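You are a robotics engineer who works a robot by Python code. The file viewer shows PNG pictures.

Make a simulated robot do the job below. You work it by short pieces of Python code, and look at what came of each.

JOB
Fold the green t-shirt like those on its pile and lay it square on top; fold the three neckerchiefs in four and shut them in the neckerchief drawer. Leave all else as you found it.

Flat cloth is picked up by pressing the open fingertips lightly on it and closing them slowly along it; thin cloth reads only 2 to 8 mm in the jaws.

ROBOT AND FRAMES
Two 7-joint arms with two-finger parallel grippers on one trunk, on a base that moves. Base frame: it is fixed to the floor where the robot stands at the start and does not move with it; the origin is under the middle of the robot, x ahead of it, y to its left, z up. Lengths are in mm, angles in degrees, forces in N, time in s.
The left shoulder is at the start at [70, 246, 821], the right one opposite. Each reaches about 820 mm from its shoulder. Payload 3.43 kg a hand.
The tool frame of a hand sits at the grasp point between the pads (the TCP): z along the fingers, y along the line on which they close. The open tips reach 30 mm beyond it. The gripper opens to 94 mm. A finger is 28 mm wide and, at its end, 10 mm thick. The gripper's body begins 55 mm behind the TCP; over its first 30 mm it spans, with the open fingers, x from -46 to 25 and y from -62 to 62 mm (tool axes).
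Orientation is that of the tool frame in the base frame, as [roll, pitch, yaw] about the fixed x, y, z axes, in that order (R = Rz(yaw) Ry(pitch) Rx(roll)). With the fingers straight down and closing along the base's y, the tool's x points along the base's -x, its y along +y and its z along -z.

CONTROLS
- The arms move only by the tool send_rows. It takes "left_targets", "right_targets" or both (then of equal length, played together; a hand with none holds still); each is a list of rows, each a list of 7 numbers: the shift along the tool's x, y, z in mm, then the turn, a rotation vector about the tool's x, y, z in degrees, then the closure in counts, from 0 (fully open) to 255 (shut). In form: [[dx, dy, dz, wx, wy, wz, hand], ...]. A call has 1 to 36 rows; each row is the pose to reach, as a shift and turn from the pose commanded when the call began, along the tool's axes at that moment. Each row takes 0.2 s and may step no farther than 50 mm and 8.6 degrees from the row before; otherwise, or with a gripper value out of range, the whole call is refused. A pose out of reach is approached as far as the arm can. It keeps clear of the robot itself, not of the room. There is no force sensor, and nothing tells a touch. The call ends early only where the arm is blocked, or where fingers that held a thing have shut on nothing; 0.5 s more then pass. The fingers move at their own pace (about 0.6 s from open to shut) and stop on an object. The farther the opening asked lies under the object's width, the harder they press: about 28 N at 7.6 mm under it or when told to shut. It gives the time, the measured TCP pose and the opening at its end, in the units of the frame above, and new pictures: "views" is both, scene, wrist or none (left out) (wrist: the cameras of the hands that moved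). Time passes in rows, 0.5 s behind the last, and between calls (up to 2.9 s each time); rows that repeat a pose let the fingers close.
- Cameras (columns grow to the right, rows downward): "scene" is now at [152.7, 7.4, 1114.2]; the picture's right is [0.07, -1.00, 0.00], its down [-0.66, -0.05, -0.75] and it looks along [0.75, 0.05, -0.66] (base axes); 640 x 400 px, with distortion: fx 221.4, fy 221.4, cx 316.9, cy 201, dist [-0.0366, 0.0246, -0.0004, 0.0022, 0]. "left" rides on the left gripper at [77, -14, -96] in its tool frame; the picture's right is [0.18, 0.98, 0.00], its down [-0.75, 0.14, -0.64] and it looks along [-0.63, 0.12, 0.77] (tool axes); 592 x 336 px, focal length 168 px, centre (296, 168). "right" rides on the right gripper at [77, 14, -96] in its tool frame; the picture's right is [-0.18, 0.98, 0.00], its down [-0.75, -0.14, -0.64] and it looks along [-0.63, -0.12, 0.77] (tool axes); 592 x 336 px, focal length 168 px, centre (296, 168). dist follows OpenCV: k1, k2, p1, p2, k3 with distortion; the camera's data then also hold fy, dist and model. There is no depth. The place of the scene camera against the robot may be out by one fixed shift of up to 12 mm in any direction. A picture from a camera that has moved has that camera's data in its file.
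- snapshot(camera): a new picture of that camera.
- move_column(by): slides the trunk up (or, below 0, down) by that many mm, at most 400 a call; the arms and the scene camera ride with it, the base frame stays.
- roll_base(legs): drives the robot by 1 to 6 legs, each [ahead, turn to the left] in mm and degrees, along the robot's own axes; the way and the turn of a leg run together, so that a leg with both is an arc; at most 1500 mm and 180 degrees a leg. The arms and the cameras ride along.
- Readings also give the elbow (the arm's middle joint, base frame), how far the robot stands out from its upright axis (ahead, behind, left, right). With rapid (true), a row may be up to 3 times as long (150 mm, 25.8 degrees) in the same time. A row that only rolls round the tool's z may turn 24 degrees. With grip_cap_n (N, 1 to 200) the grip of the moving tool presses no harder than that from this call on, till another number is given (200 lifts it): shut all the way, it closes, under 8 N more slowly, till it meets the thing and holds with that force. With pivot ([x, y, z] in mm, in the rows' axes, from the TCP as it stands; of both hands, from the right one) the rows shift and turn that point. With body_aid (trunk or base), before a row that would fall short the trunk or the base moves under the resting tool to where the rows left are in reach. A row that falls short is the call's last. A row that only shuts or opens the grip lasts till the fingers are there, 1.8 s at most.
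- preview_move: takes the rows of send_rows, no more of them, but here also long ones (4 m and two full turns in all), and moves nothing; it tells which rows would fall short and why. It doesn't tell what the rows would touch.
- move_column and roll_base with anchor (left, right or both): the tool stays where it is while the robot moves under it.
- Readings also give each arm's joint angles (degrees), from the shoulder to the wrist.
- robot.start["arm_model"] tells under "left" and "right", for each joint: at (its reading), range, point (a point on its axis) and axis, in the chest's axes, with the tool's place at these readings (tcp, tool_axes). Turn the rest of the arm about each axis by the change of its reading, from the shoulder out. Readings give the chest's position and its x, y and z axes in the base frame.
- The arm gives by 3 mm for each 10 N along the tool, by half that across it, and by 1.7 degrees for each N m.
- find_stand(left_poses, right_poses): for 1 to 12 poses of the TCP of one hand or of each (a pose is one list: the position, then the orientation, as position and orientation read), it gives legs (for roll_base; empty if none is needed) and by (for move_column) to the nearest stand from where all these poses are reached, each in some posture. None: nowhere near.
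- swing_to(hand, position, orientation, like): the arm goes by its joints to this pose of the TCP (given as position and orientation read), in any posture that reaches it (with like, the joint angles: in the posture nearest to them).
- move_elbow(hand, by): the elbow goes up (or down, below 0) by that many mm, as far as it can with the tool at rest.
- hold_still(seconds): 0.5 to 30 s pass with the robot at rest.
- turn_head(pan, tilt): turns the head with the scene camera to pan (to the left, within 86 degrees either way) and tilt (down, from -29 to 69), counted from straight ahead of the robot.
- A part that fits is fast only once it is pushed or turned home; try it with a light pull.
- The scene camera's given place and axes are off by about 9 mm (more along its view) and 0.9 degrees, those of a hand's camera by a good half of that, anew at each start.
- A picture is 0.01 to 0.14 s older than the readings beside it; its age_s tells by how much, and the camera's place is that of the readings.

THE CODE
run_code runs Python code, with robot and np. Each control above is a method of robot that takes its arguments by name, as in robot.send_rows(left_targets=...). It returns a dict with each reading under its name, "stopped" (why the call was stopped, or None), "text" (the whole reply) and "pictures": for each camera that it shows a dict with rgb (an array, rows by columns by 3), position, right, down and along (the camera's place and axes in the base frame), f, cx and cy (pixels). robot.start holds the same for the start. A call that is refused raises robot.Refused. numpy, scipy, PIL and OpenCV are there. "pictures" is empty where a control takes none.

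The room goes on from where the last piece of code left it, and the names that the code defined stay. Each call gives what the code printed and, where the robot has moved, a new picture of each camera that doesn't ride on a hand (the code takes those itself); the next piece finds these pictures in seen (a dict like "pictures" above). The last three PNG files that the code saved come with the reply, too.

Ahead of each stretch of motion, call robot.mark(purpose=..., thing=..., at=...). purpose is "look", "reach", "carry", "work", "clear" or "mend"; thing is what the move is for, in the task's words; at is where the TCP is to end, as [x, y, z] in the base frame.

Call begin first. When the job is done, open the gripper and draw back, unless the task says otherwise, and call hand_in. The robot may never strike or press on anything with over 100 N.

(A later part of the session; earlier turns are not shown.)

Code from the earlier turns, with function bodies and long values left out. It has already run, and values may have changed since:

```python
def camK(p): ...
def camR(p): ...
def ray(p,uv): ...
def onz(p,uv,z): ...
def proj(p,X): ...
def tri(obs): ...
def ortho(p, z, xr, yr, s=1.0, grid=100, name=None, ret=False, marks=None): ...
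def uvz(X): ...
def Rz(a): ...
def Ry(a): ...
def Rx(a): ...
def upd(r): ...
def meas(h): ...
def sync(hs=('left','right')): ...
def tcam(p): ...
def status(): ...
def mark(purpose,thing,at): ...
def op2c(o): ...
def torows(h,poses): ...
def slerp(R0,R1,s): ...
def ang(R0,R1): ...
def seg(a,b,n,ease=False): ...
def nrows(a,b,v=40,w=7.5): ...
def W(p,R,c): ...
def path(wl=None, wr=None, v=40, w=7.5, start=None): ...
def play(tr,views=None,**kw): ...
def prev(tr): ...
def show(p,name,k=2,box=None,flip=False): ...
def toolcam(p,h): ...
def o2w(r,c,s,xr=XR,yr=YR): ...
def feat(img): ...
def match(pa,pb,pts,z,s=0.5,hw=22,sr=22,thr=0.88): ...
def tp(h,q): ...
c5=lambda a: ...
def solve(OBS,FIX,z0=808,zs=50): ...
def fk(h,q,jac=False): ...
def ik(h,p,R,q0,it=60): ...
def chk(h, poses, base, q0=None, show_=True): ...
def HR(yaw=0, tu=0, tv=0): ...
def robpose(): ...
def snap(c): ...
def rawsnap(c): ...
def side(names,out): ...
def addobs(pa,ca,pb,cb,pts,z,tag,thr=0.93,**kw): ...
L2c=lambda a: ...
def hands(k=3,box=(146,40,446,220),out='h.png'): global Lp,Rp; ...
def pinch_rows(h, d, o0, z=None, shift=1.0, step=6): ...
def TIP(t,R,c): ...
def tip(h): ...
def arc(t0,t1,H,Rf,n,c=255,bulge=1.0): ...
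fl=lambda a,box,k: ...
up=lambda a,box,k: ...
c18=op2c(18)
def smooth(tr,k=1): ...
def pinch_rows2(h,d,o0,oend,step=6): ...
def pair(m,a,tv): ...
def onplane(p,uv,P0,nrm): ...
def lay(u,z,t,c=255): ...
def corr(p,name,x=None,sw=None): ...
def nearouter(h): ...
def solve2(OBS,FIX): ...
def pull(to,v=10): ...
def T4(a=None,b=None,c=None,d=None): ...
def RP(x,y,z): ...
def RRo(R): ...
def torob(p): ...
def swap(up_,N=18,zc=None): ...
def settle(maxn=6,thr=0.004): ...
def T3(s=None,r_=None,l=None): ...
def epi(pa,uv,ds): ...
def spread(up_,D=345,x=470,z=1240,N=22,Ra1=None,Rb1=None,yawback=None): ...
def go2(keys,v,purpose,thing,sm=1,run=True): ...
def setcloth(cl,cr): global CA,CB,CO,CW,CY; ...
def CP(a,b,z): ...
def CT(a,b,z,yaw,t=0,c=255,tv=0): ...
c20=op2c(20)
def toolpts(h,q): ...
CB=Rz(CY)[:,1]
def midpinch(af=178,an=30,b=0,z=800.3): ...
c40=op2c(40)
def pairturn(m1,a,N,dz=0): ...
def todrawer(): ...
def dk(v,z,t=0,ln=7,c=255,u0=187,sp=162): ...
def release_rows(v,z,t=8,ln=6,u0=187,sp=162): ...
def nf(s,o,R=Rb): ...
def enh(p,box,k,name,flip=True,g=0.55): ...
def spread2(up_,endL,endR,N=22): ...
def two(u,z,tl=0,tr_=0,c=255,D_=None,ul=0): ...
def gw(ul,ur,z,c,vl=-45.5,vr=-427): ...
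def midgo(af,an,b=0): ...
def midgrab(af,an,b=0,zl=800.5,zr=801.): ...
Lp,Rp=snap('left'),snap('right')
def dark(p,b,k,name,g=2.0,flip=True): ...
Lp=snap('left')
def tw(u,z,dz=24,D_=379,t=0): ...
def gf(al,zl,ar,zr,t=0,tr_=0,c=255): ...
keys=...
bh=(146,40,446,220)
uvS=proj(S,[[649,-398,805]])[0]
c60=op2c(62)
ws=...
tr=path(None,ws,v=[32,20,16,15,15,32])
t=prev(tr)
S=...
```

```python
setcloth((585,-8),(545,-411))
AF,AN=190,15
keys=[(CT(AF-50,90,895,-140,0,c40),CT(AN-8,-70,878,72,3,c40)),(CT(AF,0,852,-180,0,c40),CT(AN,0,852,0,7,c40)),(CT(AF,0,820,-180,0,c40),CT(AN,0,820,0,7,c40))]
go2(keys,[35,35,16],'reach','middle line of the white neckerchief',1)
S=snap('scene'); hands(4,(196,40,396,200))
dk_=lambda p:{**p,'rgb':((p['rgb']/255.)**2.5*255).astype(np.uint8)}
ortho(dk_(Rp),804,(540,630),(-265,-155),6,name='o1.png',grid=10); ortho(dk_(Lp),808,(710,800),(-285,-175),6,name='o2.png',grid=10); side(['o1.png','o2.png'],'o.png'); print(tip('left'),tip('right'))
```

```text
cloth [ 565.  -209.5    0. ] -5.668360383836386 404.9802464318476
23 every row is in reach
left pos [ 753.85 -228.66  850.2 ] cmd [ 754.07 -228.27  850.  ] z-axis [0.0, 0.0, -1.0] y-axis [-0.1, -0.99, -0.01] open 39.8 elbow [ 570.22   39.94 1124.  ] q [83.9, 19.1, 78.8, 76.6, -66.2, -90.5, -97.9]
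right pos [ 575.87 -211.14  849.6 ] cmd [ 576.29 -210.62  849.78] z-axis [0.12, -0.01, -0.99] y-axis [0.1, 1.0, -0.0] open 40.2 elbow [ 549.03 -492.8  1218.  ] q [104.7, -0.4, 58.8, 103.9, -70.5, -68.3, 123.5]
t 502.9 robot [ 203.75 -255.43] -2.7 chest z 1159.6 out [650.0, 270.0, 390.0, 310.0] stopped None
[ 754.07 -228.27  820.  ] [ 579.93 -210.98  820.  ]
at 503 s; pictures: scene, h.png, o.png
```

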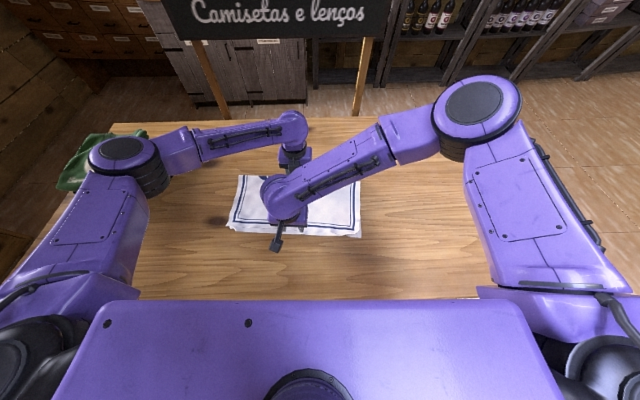

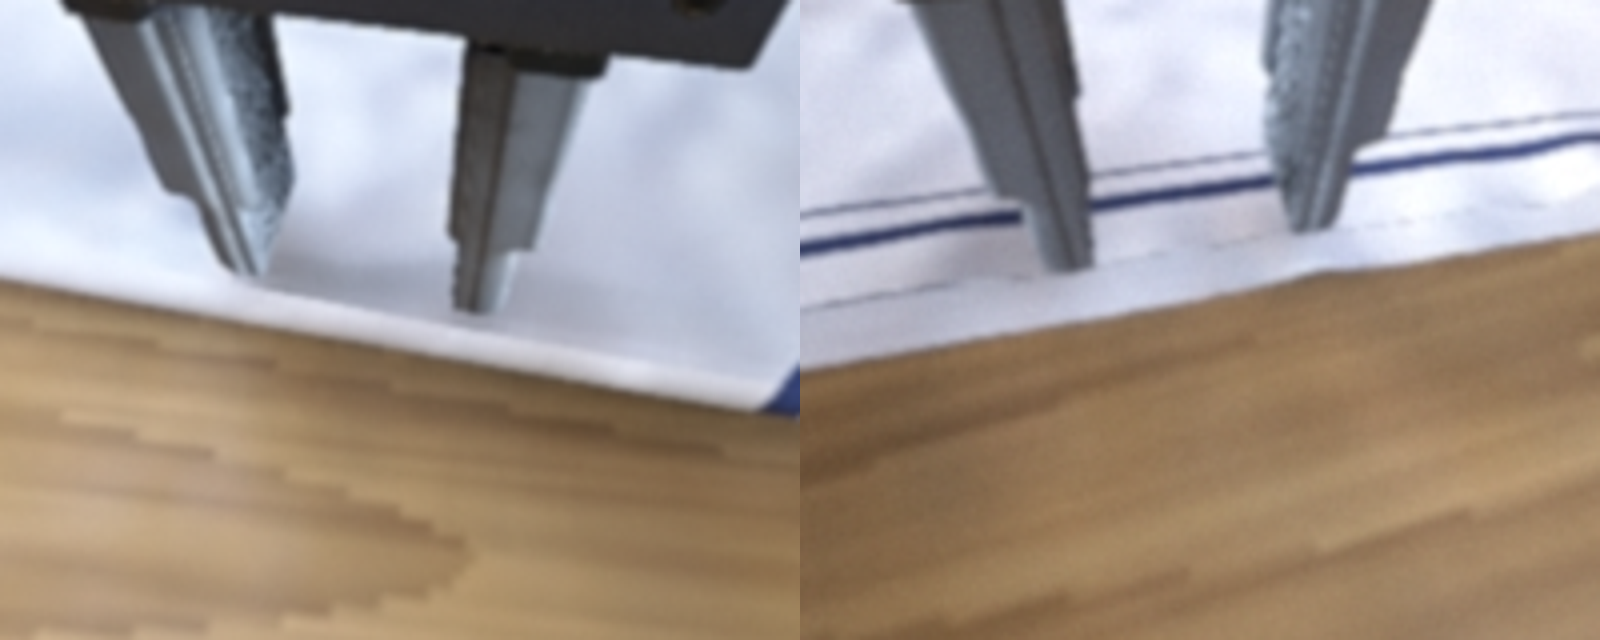

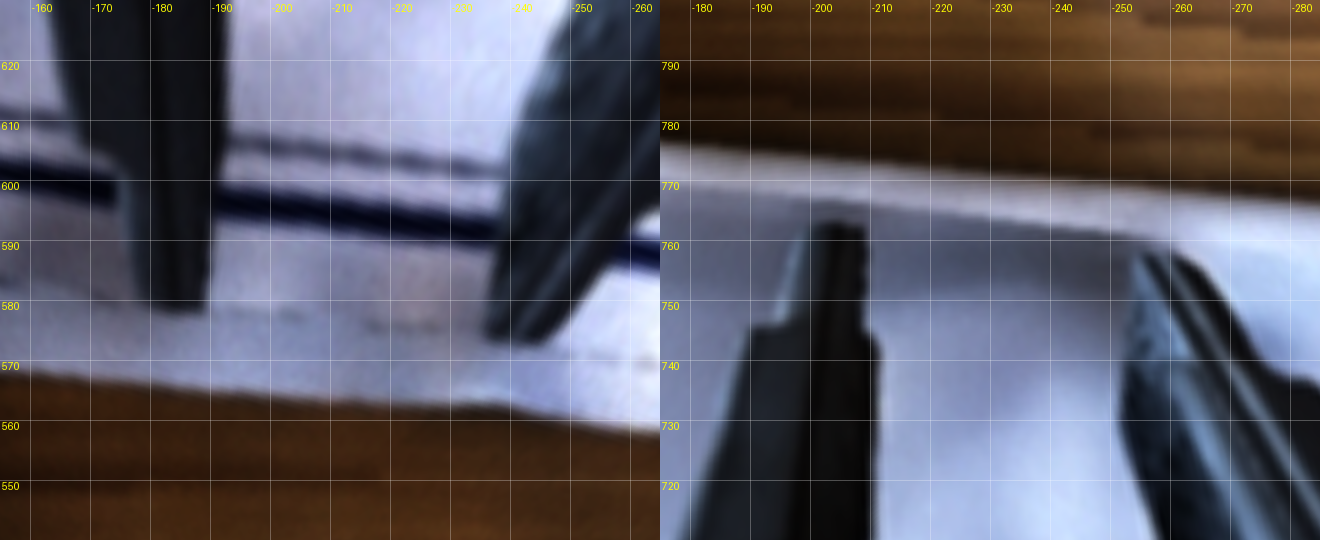

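```python
AF,AN=189,14.5
midgrab(AF,AN)
S=snap('scene'); hands(4,(196,20,396,200))
```

```text
left pos [ 753.48 -228.5   880.  ] cmd [ 753.08 -228.17  880.  ] z-axis [-0.0, -0.0, -1.0] y-axis [-0.1, -0.99, 0.0] open 1.9 elbow [ 571.3    44.92 1141.  ] q [87.7, 20.1, 78.7, 78.8, -62.0, -92.8, -96.7]
right pos [ 576.49 -210.97  879.4 ] cmd [ 576.83 -210.67  879.89] z-axis [0.09, -0.01, -1.0] y-axis [0.1, 0.99, 0.0] open 8.8 elbow [ 545.96 -502.37 1232.  ] q [107.6, 1.8, 61.8, 105.0, -64.3, -71.1, 121.3]
t 507.8 robot [ 203.75 -255.43] -2.7 chest z 1158.1 out [650.0, 270.0, 390.0, 310.0] stopped None
at 508 s; pictures: scene, h.png
```

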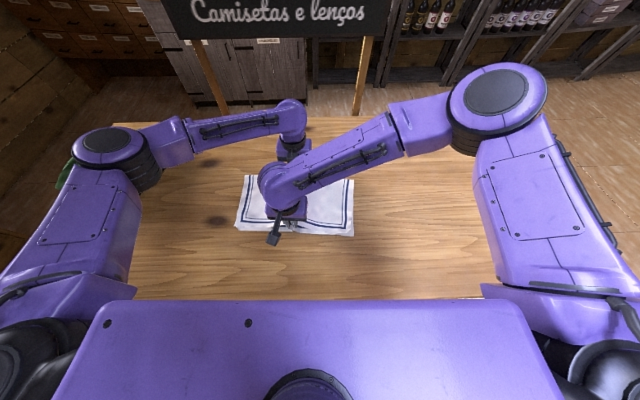

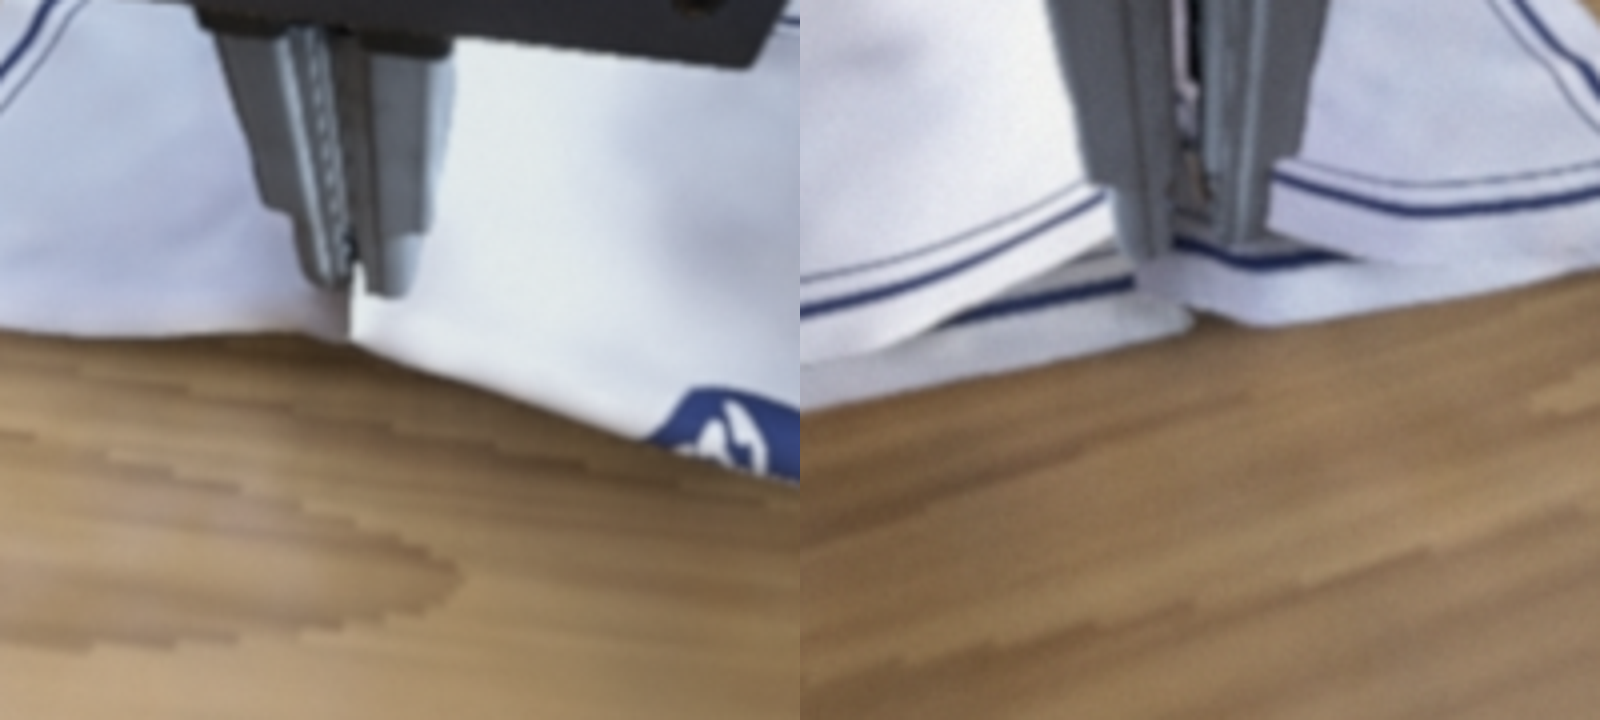

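```python
c48=op2c(48)
tr=path([CT(AF,0,825,-180,0,255),CT(AF,0,820,-180,0,255),CT(AF,0,818,-180,0,255)],[CT(AN,0,826,0,6,255),CT(AN-2,0,822,0,7,c48),CT(AN-3,0,815,0,7,c48)],v=[-2,-3,-1])
mark('mend','white neckerchief: catch its lower layer too',tr['right'][-1][0]); play(tr); status()
hands(4,(196,20,396,200)); dark(Rp,(226,60,366,170),9,'r.png',2.0)
ortho(dk_(Rp),804,(540,630),(-265,-155),7,name='o.png',grid=10); print(tip('right'))
```

```text
left pos [ 753.47 -228.28  847.8 ] cmd [ 753.08 -228.17  848.  ] z-axis [-0.0, -0.0, -1.0] y-axis [-0.1, -0.99, 0.0] open 1.9 elbow [ 570.22   39.94 1122.  ] q [83.8, 19.3, 78.7, 76.7, -66.1, -90.2, -98.3]
right pos [ 572.42 -210.29  844.7 ] cmd [ 572.81 -210.27  844.78] z-axis [0.12, -0.01, -0.99] y-axis [0.1, 0.99, 0.0] open 47.9 elbow [ 548.91 -490.57 1216.  ] q [104.6, -0.9, 58.4, 104.3, -71.4, -67.7, 124.7]
t 509.6 robot [ 203.75 -255.43] -2.7 chest z 1158.3 out [650.0, 270.0, 390.0, 310.0] stopped None
[ 576.44 -210.64  815.  ]
at 510 s; pictures: scene, h.png, r.png, o.png
```

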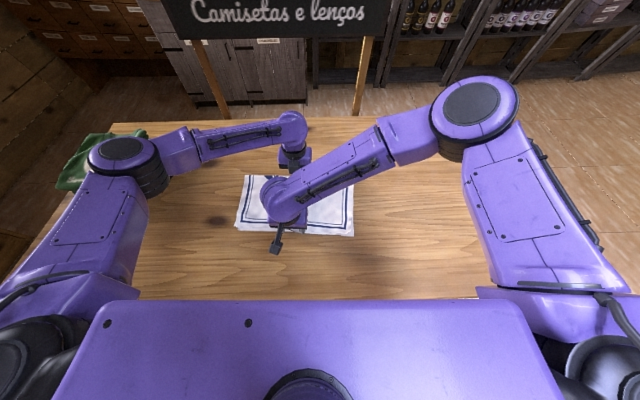

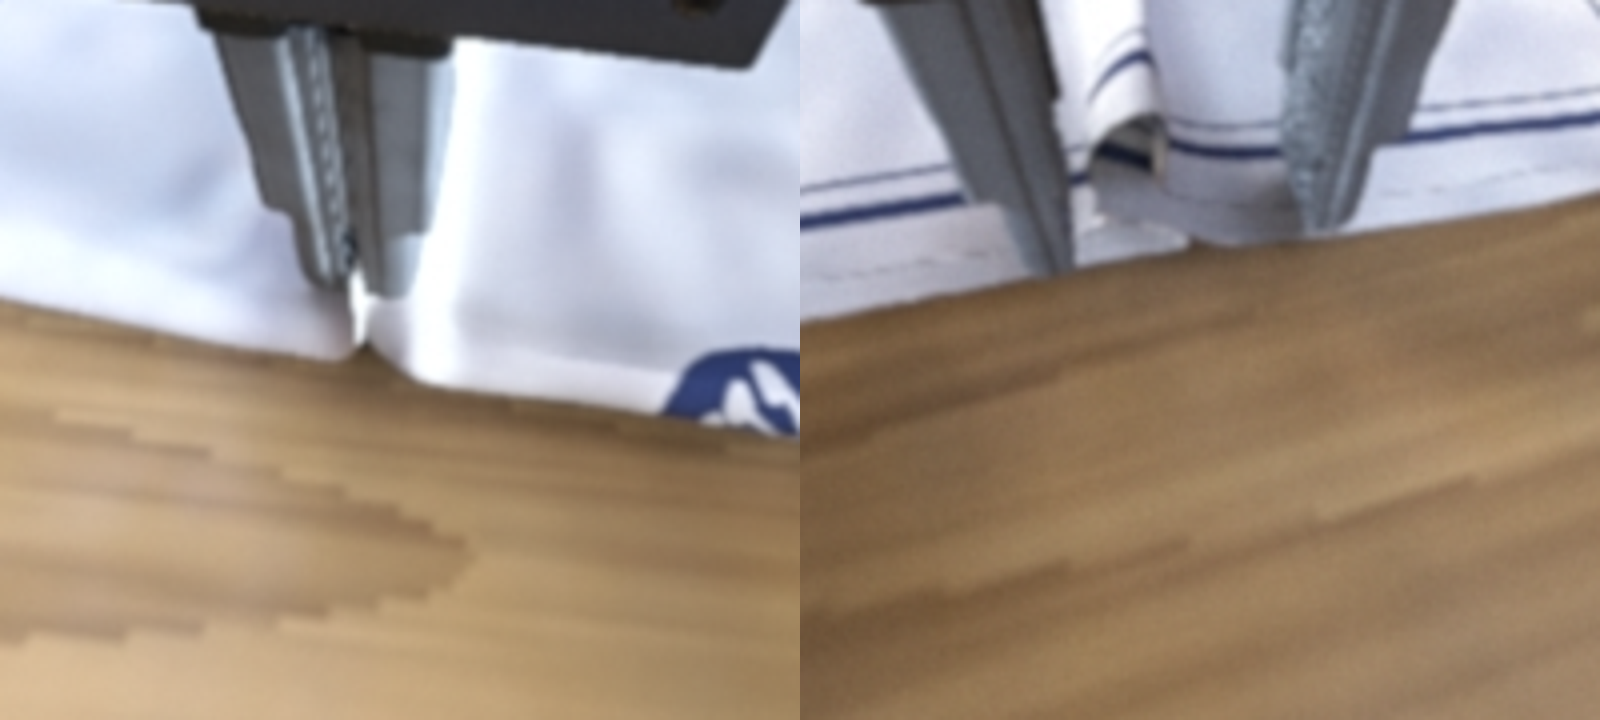

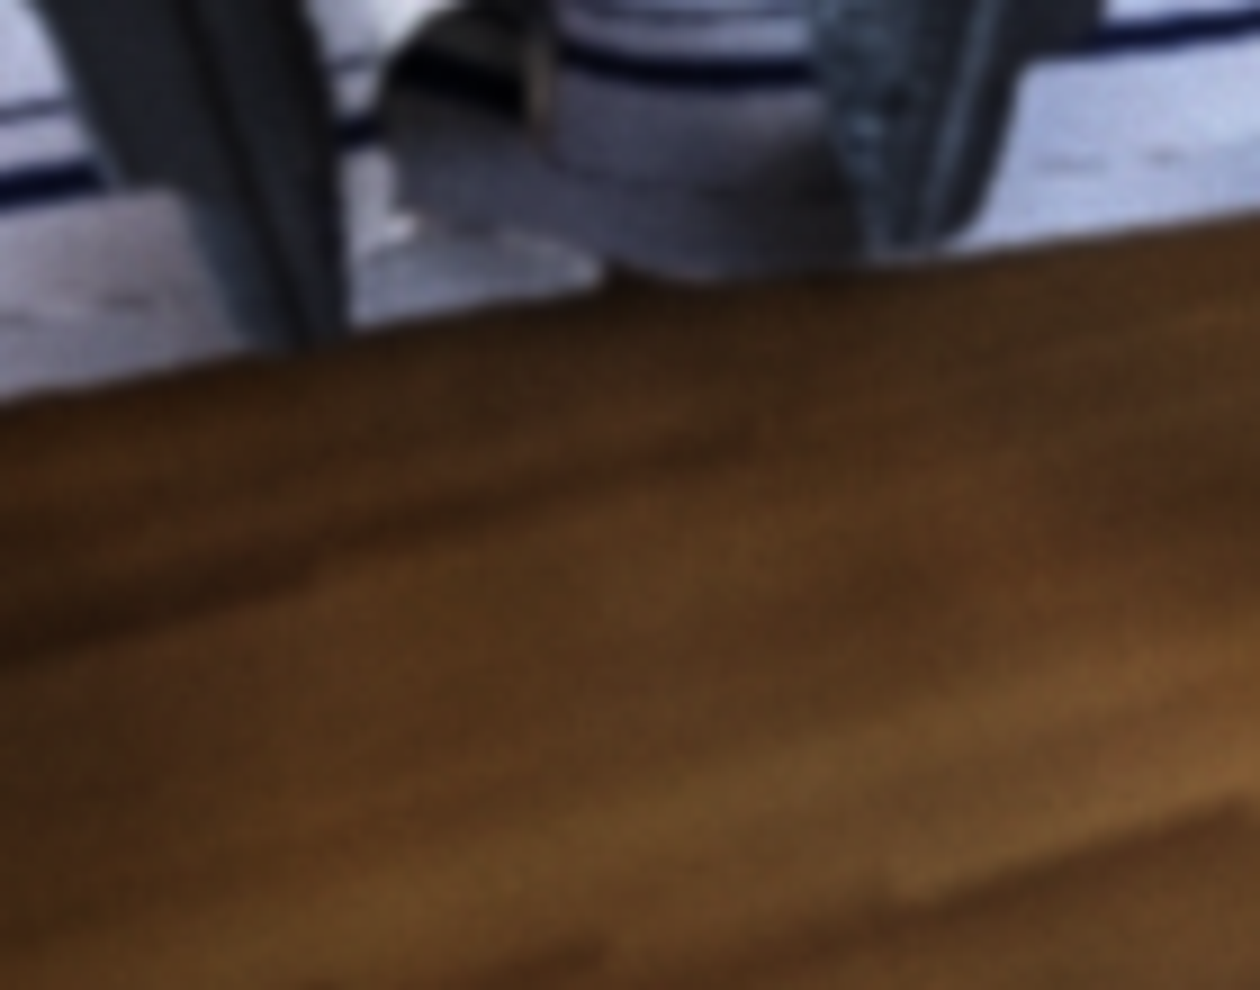

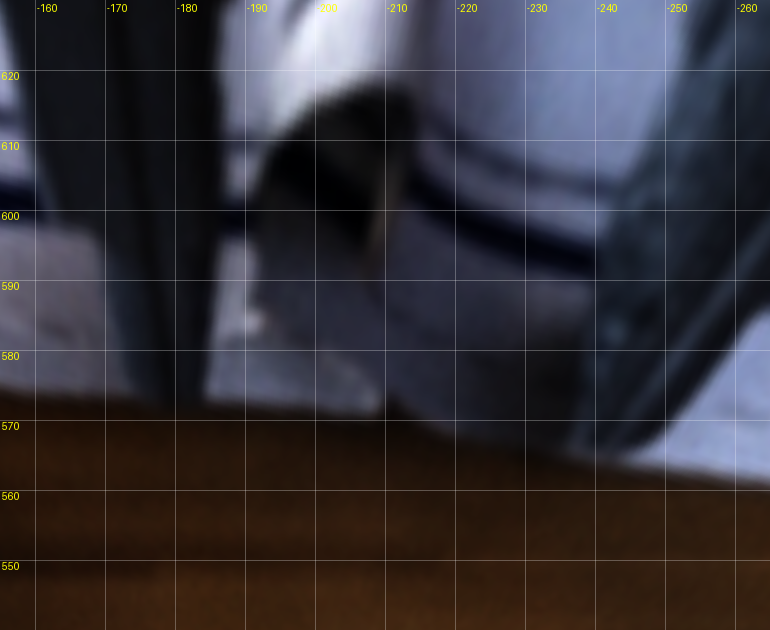

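```python
bb=3
tr=path([CT(AF,0,818,-180,0,255)]*3,[CT(14.5,bb,808,0,5,op2c(34)),CT(14.5,bb,801,0,5,op2c(34)),CT(14.5,bb,801,0,5,op2c(34))],v=[-2,-1,-1])
ex=pinch_rows(tr['right'][-1],CB,34,shift=0,step=5); ex+=[ex[-1]]; tr['right']+=ex; tr['left']+=[tr['left'][-1]]*len(ex)
tr2=path([CT(AF,0,872,-180,0,255)],[CT(14.5,1,858,0,2,255)],v=-3,start={h:tr[h][-1] for h in tr})
for h in tr: tr[h]+=tr2[h]
mark('mend','white neckerchief: catch its lower layer too',tr['right'][-1][0]); play(tr); status()
hands(4,(196,20,396,200))
```

```text
left pos [ 753.02 -228.3   902.1 ] cmd [ 753.08 -228.17  902.  ] z-axis [-0.0, -0.0, -1.0] y-axis [-0.1, -0.99, 0.0] open 1.9 elbow [ 571.18   47.16 1153.  ] q [89.9, 20.7, 79.3, 79.9, -59.6, -95.1, -95.5]
right pos [ 577.71 -209.43  888.1 ] cmd [ 578.49 -209.83  887.98] z-axis [0.03, -0.01, -1.0] y-axis [0.1, 1.0, -0.0] open 6.5 elbow [ 545.68 -505.52 1232.  ] q [107.2, 2.4, 63.1, 103.0, -59.2, -72.9, 117.6]
t 518.8 robot [ 203.75 -255.43] -2.7 chest z 1158.8 out [650.0, 270.0, 390.0, 310.0] stopped None
at 519 s; pictures: scene, h.png
```

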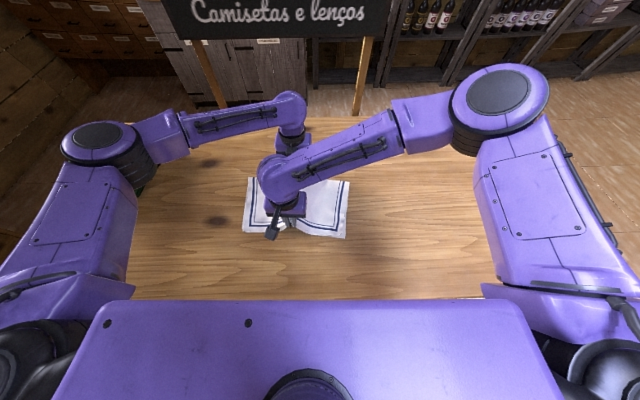

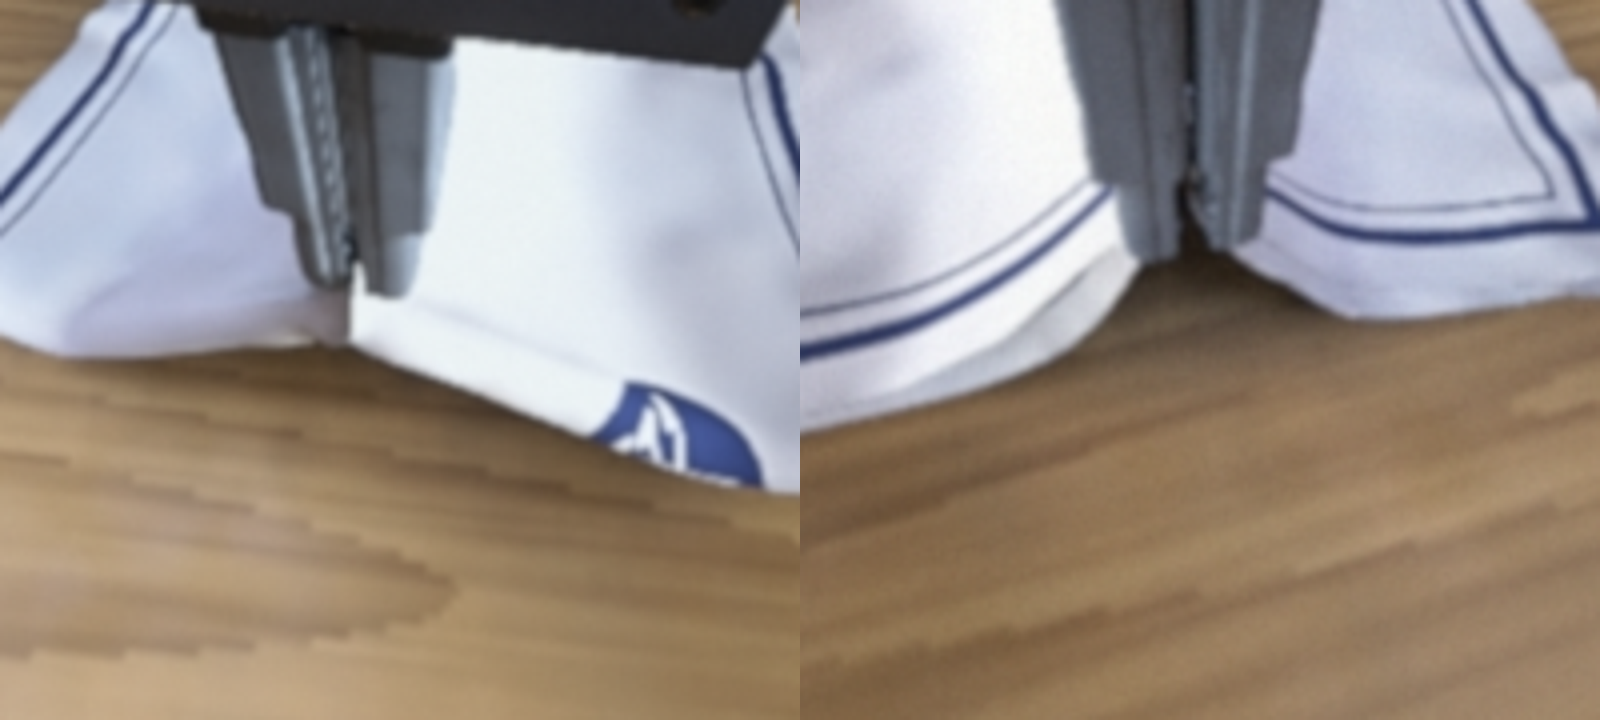

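```python
go2([(CT(AF,0,1048,-180,0),CT(14.5,0,1034,0,0))],22,'work','white neckerchief: fold it in four',1)
S=snap('scene'); hands(4,(196,0,396,200))
```

```text
9 every row is in reach
left pos [ 753.03 -228.52 1077.8 ] cmd [ 753.08 -228.17 1078.  ] z-axis [-0.0, -0.0, -1.0] y-axis [-0.1, -0.99, 0.0] open 1.9 elbow [ 559.21   44.72 1241.  ] q [107.4, 20.1, 83.7, 77.6, -36.3, -114.3, -88.5]
right pos [ 579.76 -210.98 1063.8 ] cmd [ 579.43 -210.93 1064.  ] z-axis [-0.0, -0.0, -1.0] y-axis [0.1, 1.0, -0.0] open 6.5 elbow [ 510.08 -534.74 1312.  ] q [123.1, 8.9, 76.5, 101.3, -31.2, -92.5, 115.7]
t 521.2 robot [ 203.75 -255.43] -2.7 chest z 1159.2 out [650.0, 270.0, 390.0, 320.0] stopped None
at 522 s; pictures: scene, h.png
```

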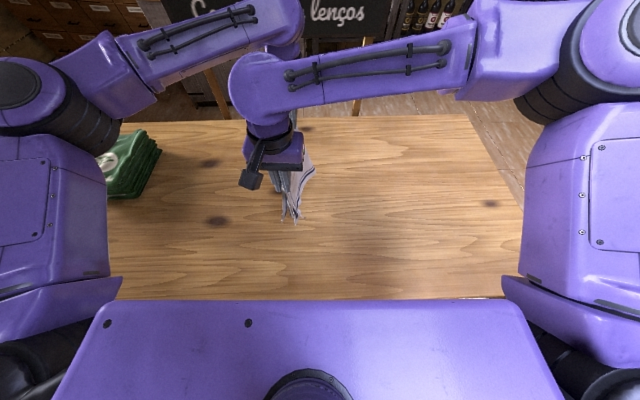

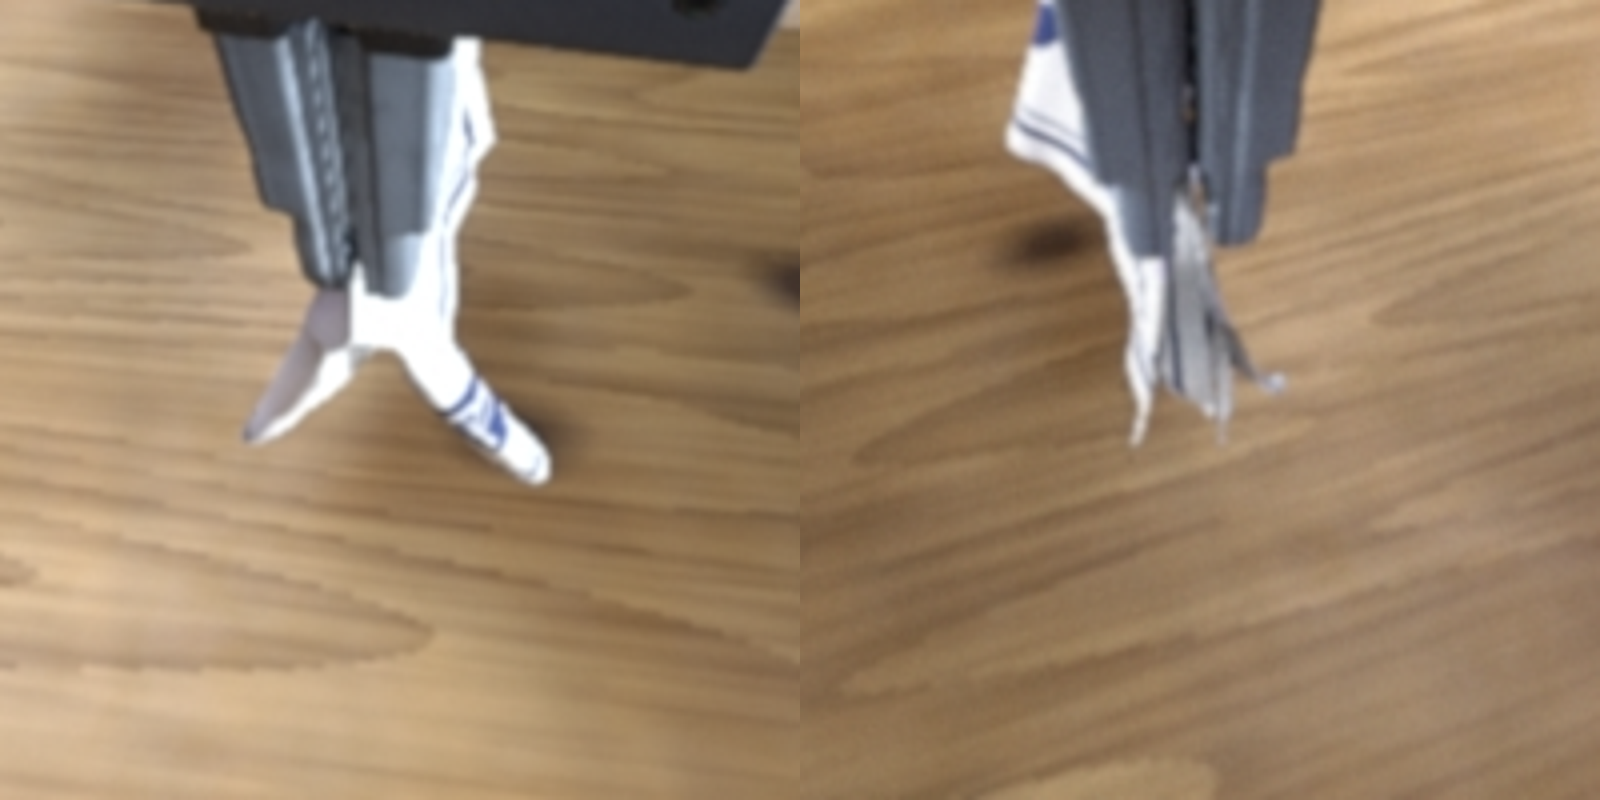

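```python
todrawer()
S=snap('scene'); show(S,'s.png',4,(220,100,420,320)); hands(4,(196,0,396,200))
print(tip('left'),tip('right'),np.linalg.norm(tip('left')-tip('right')))
ortho(S,678,(40,400),(-850,-480),2,name='o.png',grid=50)
```

```text
92.96836038383638 every row is in reach
left pos [ 274.58 -736.8  1096.8 ] cmd [ 274.58 -736.8  1096.8 ] z-axis [0.0, 0.0, -1.0] y-axis [-0.0, -1.0, -0.0] open 1.9 elbow [ 548.35 -547.03 1326.  ] q [130.5, 24.9, 62.7, 96.0, -25.0, -96.5, -1.6]
right pos [ 100.47 -735.46 1082.5 ] cmd [ 100.47 -735.46 1082.5 ] z-axis [0.0, 0.0, -1.0] y-axis [0.01, 1.0, 0.0] open 6.5 elbow [-187.5  -571.65 1213.  ] q [102.1, 35.6, 94.1, 100.0, -35.3, -123.2, 18.6]
t 530.7 robot [ 205.58 -258.73] -90.4 chest z 1158.0 out [540.0, 270.0, 420.0, 460.0] stopped None
[ 274.58 -736.74 1066.8 ] [ 100.47 -735.41 1052.5 ] 174.69881090695483
at 531 s; pictures: scene, s.png, h.png, o.png
```

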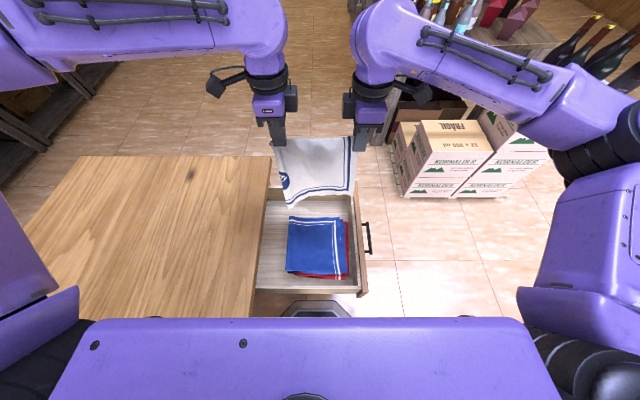

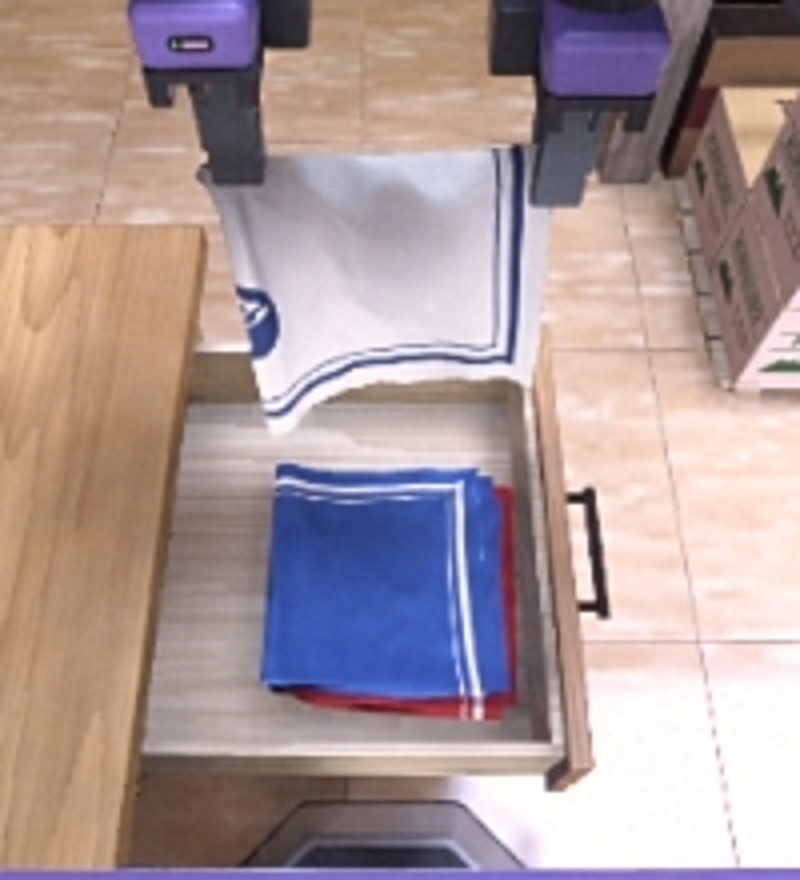

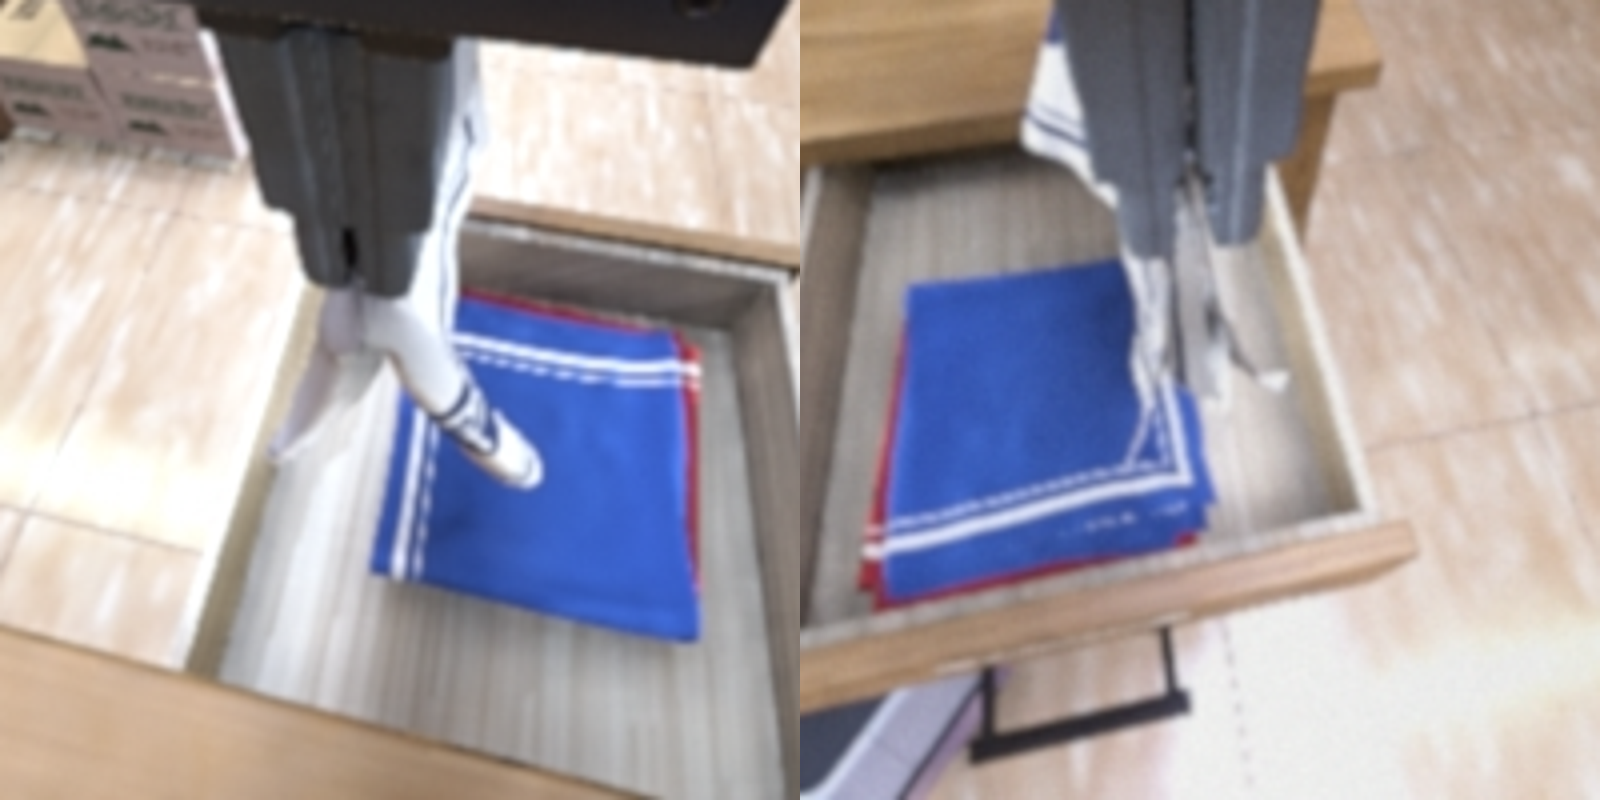

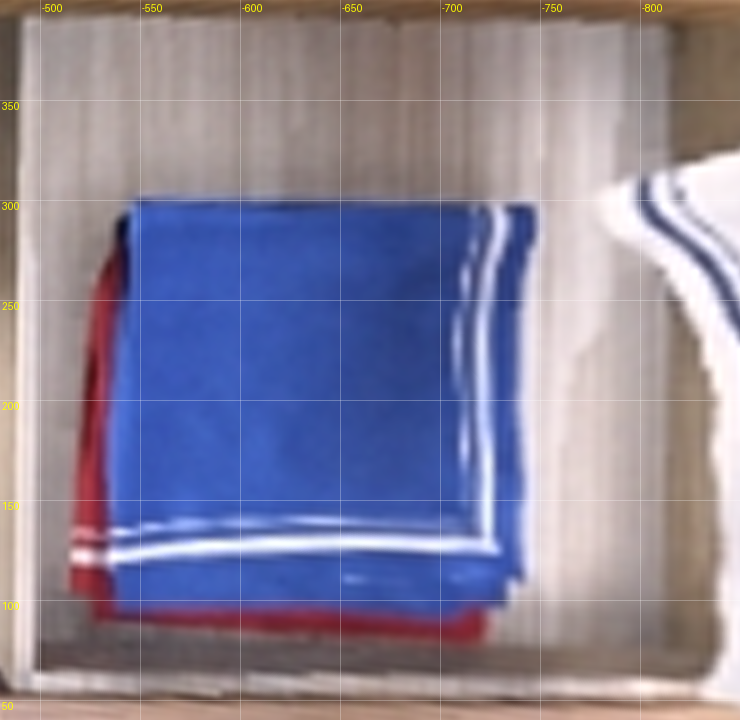

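```python
b4=(196,0,396,200)
X,e=tri([(S,up((278,433),(220,100,420,320),4)),(Lp,fl((535,487),b4,4))]); print(X,e,X-tip('left'))
for z in (880,890,900): print(z,onz(Lp,fl((272,462),b4,4),z).round(),onz(Rp,fl((485,385),b4,4),z).round(),onz(Rp,fl((330,462),b4,4),z).round())
print(tri([(S,up((528,388),(220,100,420,320),4)),(Rp,fl((330,462),b4,4))]))
```

```text
[ 271.04 -672.18  878.16] [array([-0.2,  0.1]), array([0.1, 0.4])] [  -3.54   64.56 -188.64]
880 [ 283. -786.  880.] [ 110. -778.  880.] [  92. -708.  880.]
890 [ 285. -783.  890.] [ 107. -776.  890.] [  90. -708.  890.]
900 [ 287. -781.  900.] [ 104. -774.  900.] [  87. -709.  900.]
(array([  92.41, -707.77,  878.4 ]), [array([-0., -0.]), array([ 0., -0.])])
at 531 s; pictures: none, as the robot has not moved
```

```python
def dw(v,z,t,ln,dz=14,dv=0,c=255):
    return TIP([192+87,v,z],HR(-180,ln,-t),c),TIP([192-87,v-dv,z-dz],HR(0,0,-t),c)
keys=[dw(-762,975,0,2),dw(-768,922,0,3),dw(-800,892,0,4),dw(-800,866,0,4),dw(-765,856,2,5),dw(-715,843,4,6,12,2),dw(-662,820,6,6,10,4)]
go2(keys,[24,20,16,12,14,18,18],'carry','folded white neckerchief into the drawer',1)
S=snap('scene'); show(S,'s.png',4,(220,120,420,320)); hands(4,(196,20,396,200))
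ortho(Lp,680,(60,360),(-850,-560),2.5,name='o1.png',grid=50); ortho(Rp,680,(60,360),(-850,-560),2.5,name='o2.png',grid=50); side(['o1.png','o2.png'],'o.png')
```

```text
23 every row is in reach
left pos [ 275.8  -658.49  849.3 ] cmd [ 275.88 -658.86  849.67] z-axis [0.1, -0.1, -0.99] y-axis [-0.01, -0.99, 0.1] open 1.9 elbow [ 506.73 -597.62 1257.1 ] q [114.3, 15.5, 46.2, 115.4, -71.2, -63.2, 18.8]
right pos [ 104.99 -662.62  840.  ] cmd [ 105.   -662.86  839.84] z-axis [0.0, -0.1, -0.99] y-axis [-0.0, 0.99, -0.1] open 6.5 elbow [-213.37 -548.4  1083.  ] q [71.7, 41.7, 85.9, 118.6, -86.2, -97.6, 18.9]
t 537.1 robot [ 205.58 -258.73] -90.4 chest z 1158.9 out [450.0, 270.0, 370.0, 480.0] stopped None
at 538 s; pictures: scene, s.png, h.png, o.png
```

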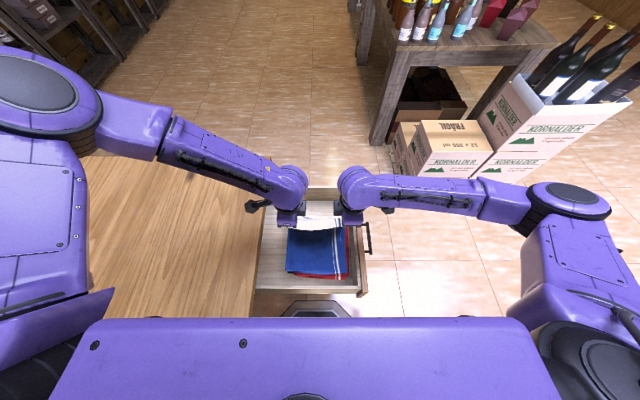

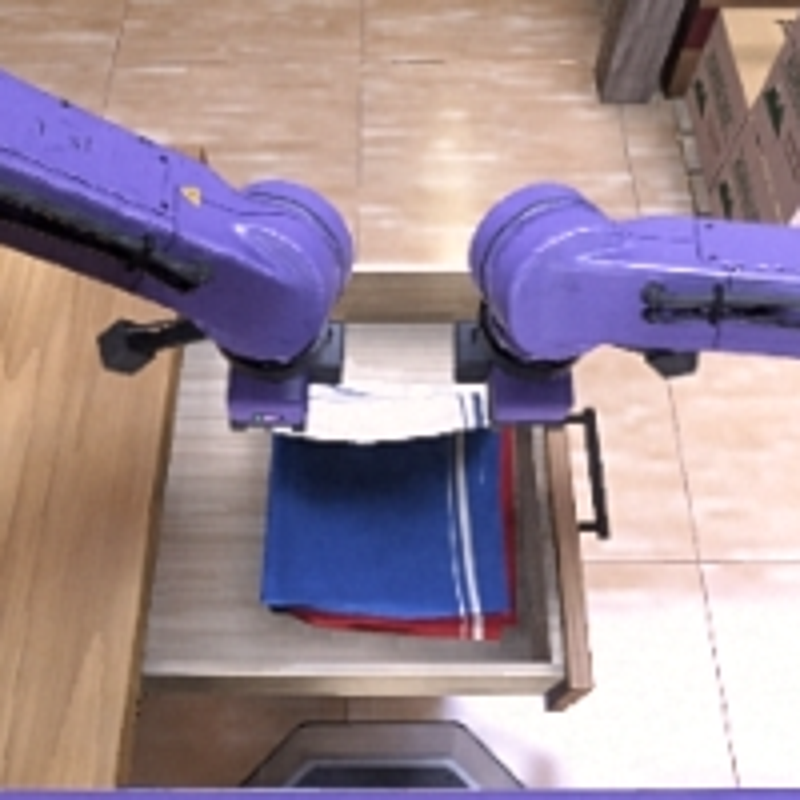

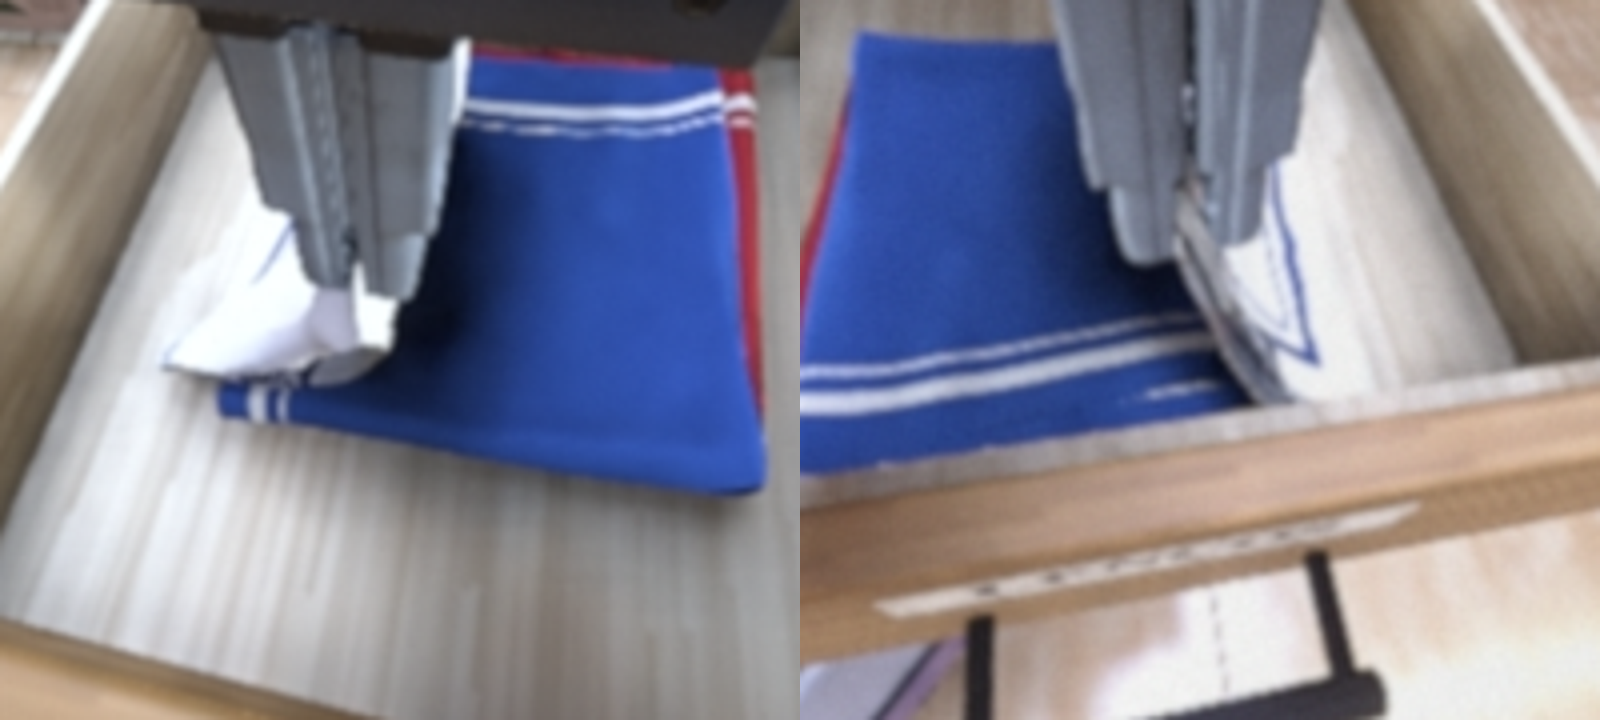

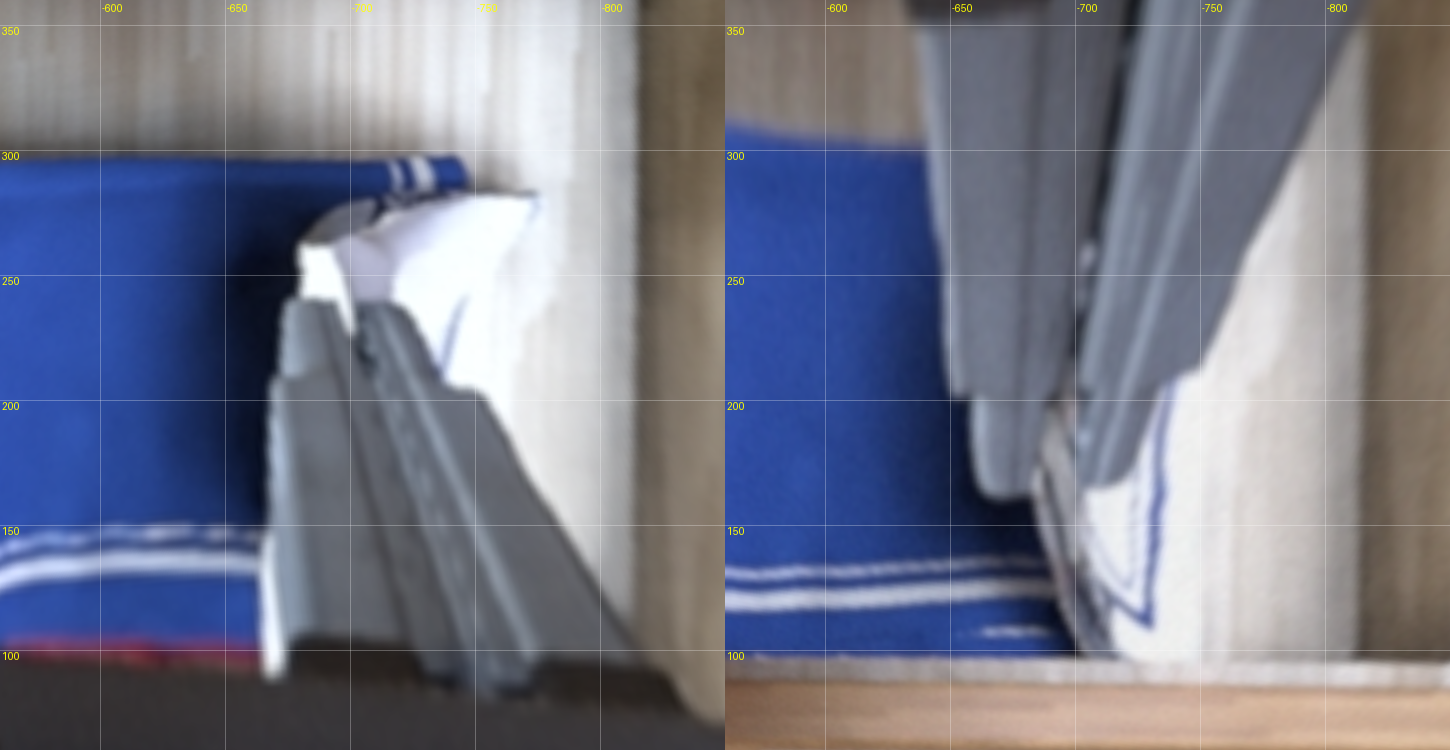

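```python
keys=[dw(-612,779,8,6,8,8),dw(-576,738,8,6,6,12),dw(-556,711,8,6,4,15)]
go2(keys,[18,18,12],'carry','folded white neckerchief into the drawer',1)
S=snap('scene'); show(S,'s.png',4,(220,140,420,340)); hands(3)
```

```text
11 every row is in reach
left pos [ 275.66 -551.24  740.8 ] cmd [ 275.89 -551.82  740.55] z-axis [0.1, -0.14, -0.98] y-axis [-0.01, -0.99, 0.14] open 1.9 elbow [ 450.55 -618.99 1185.  ] q [99.8, 3.8, 38.1, 121.3, -100.8, -60.0, 52.2]
right pos [ 104.86 -566.61  736.8 ] cmd [ 105.   -566.82  736.71] z-axis [-0.0, -0.14, -0.99] y-axis [0.0, 0.99, -0.14] open 6.5 elbow [-214.53 -518.46 1026.  ] q [57.4, 42.0, 75.4, 123.8, -113.2, -90.8, 29.1]
t 540.4 robot [ 205.58 -258.73] -90.4 chest z 1158.2 out [420.0, 270.0, 320.0, 490.0] stopped None
at 540 s; pictures: scene, s.png, h.png
```

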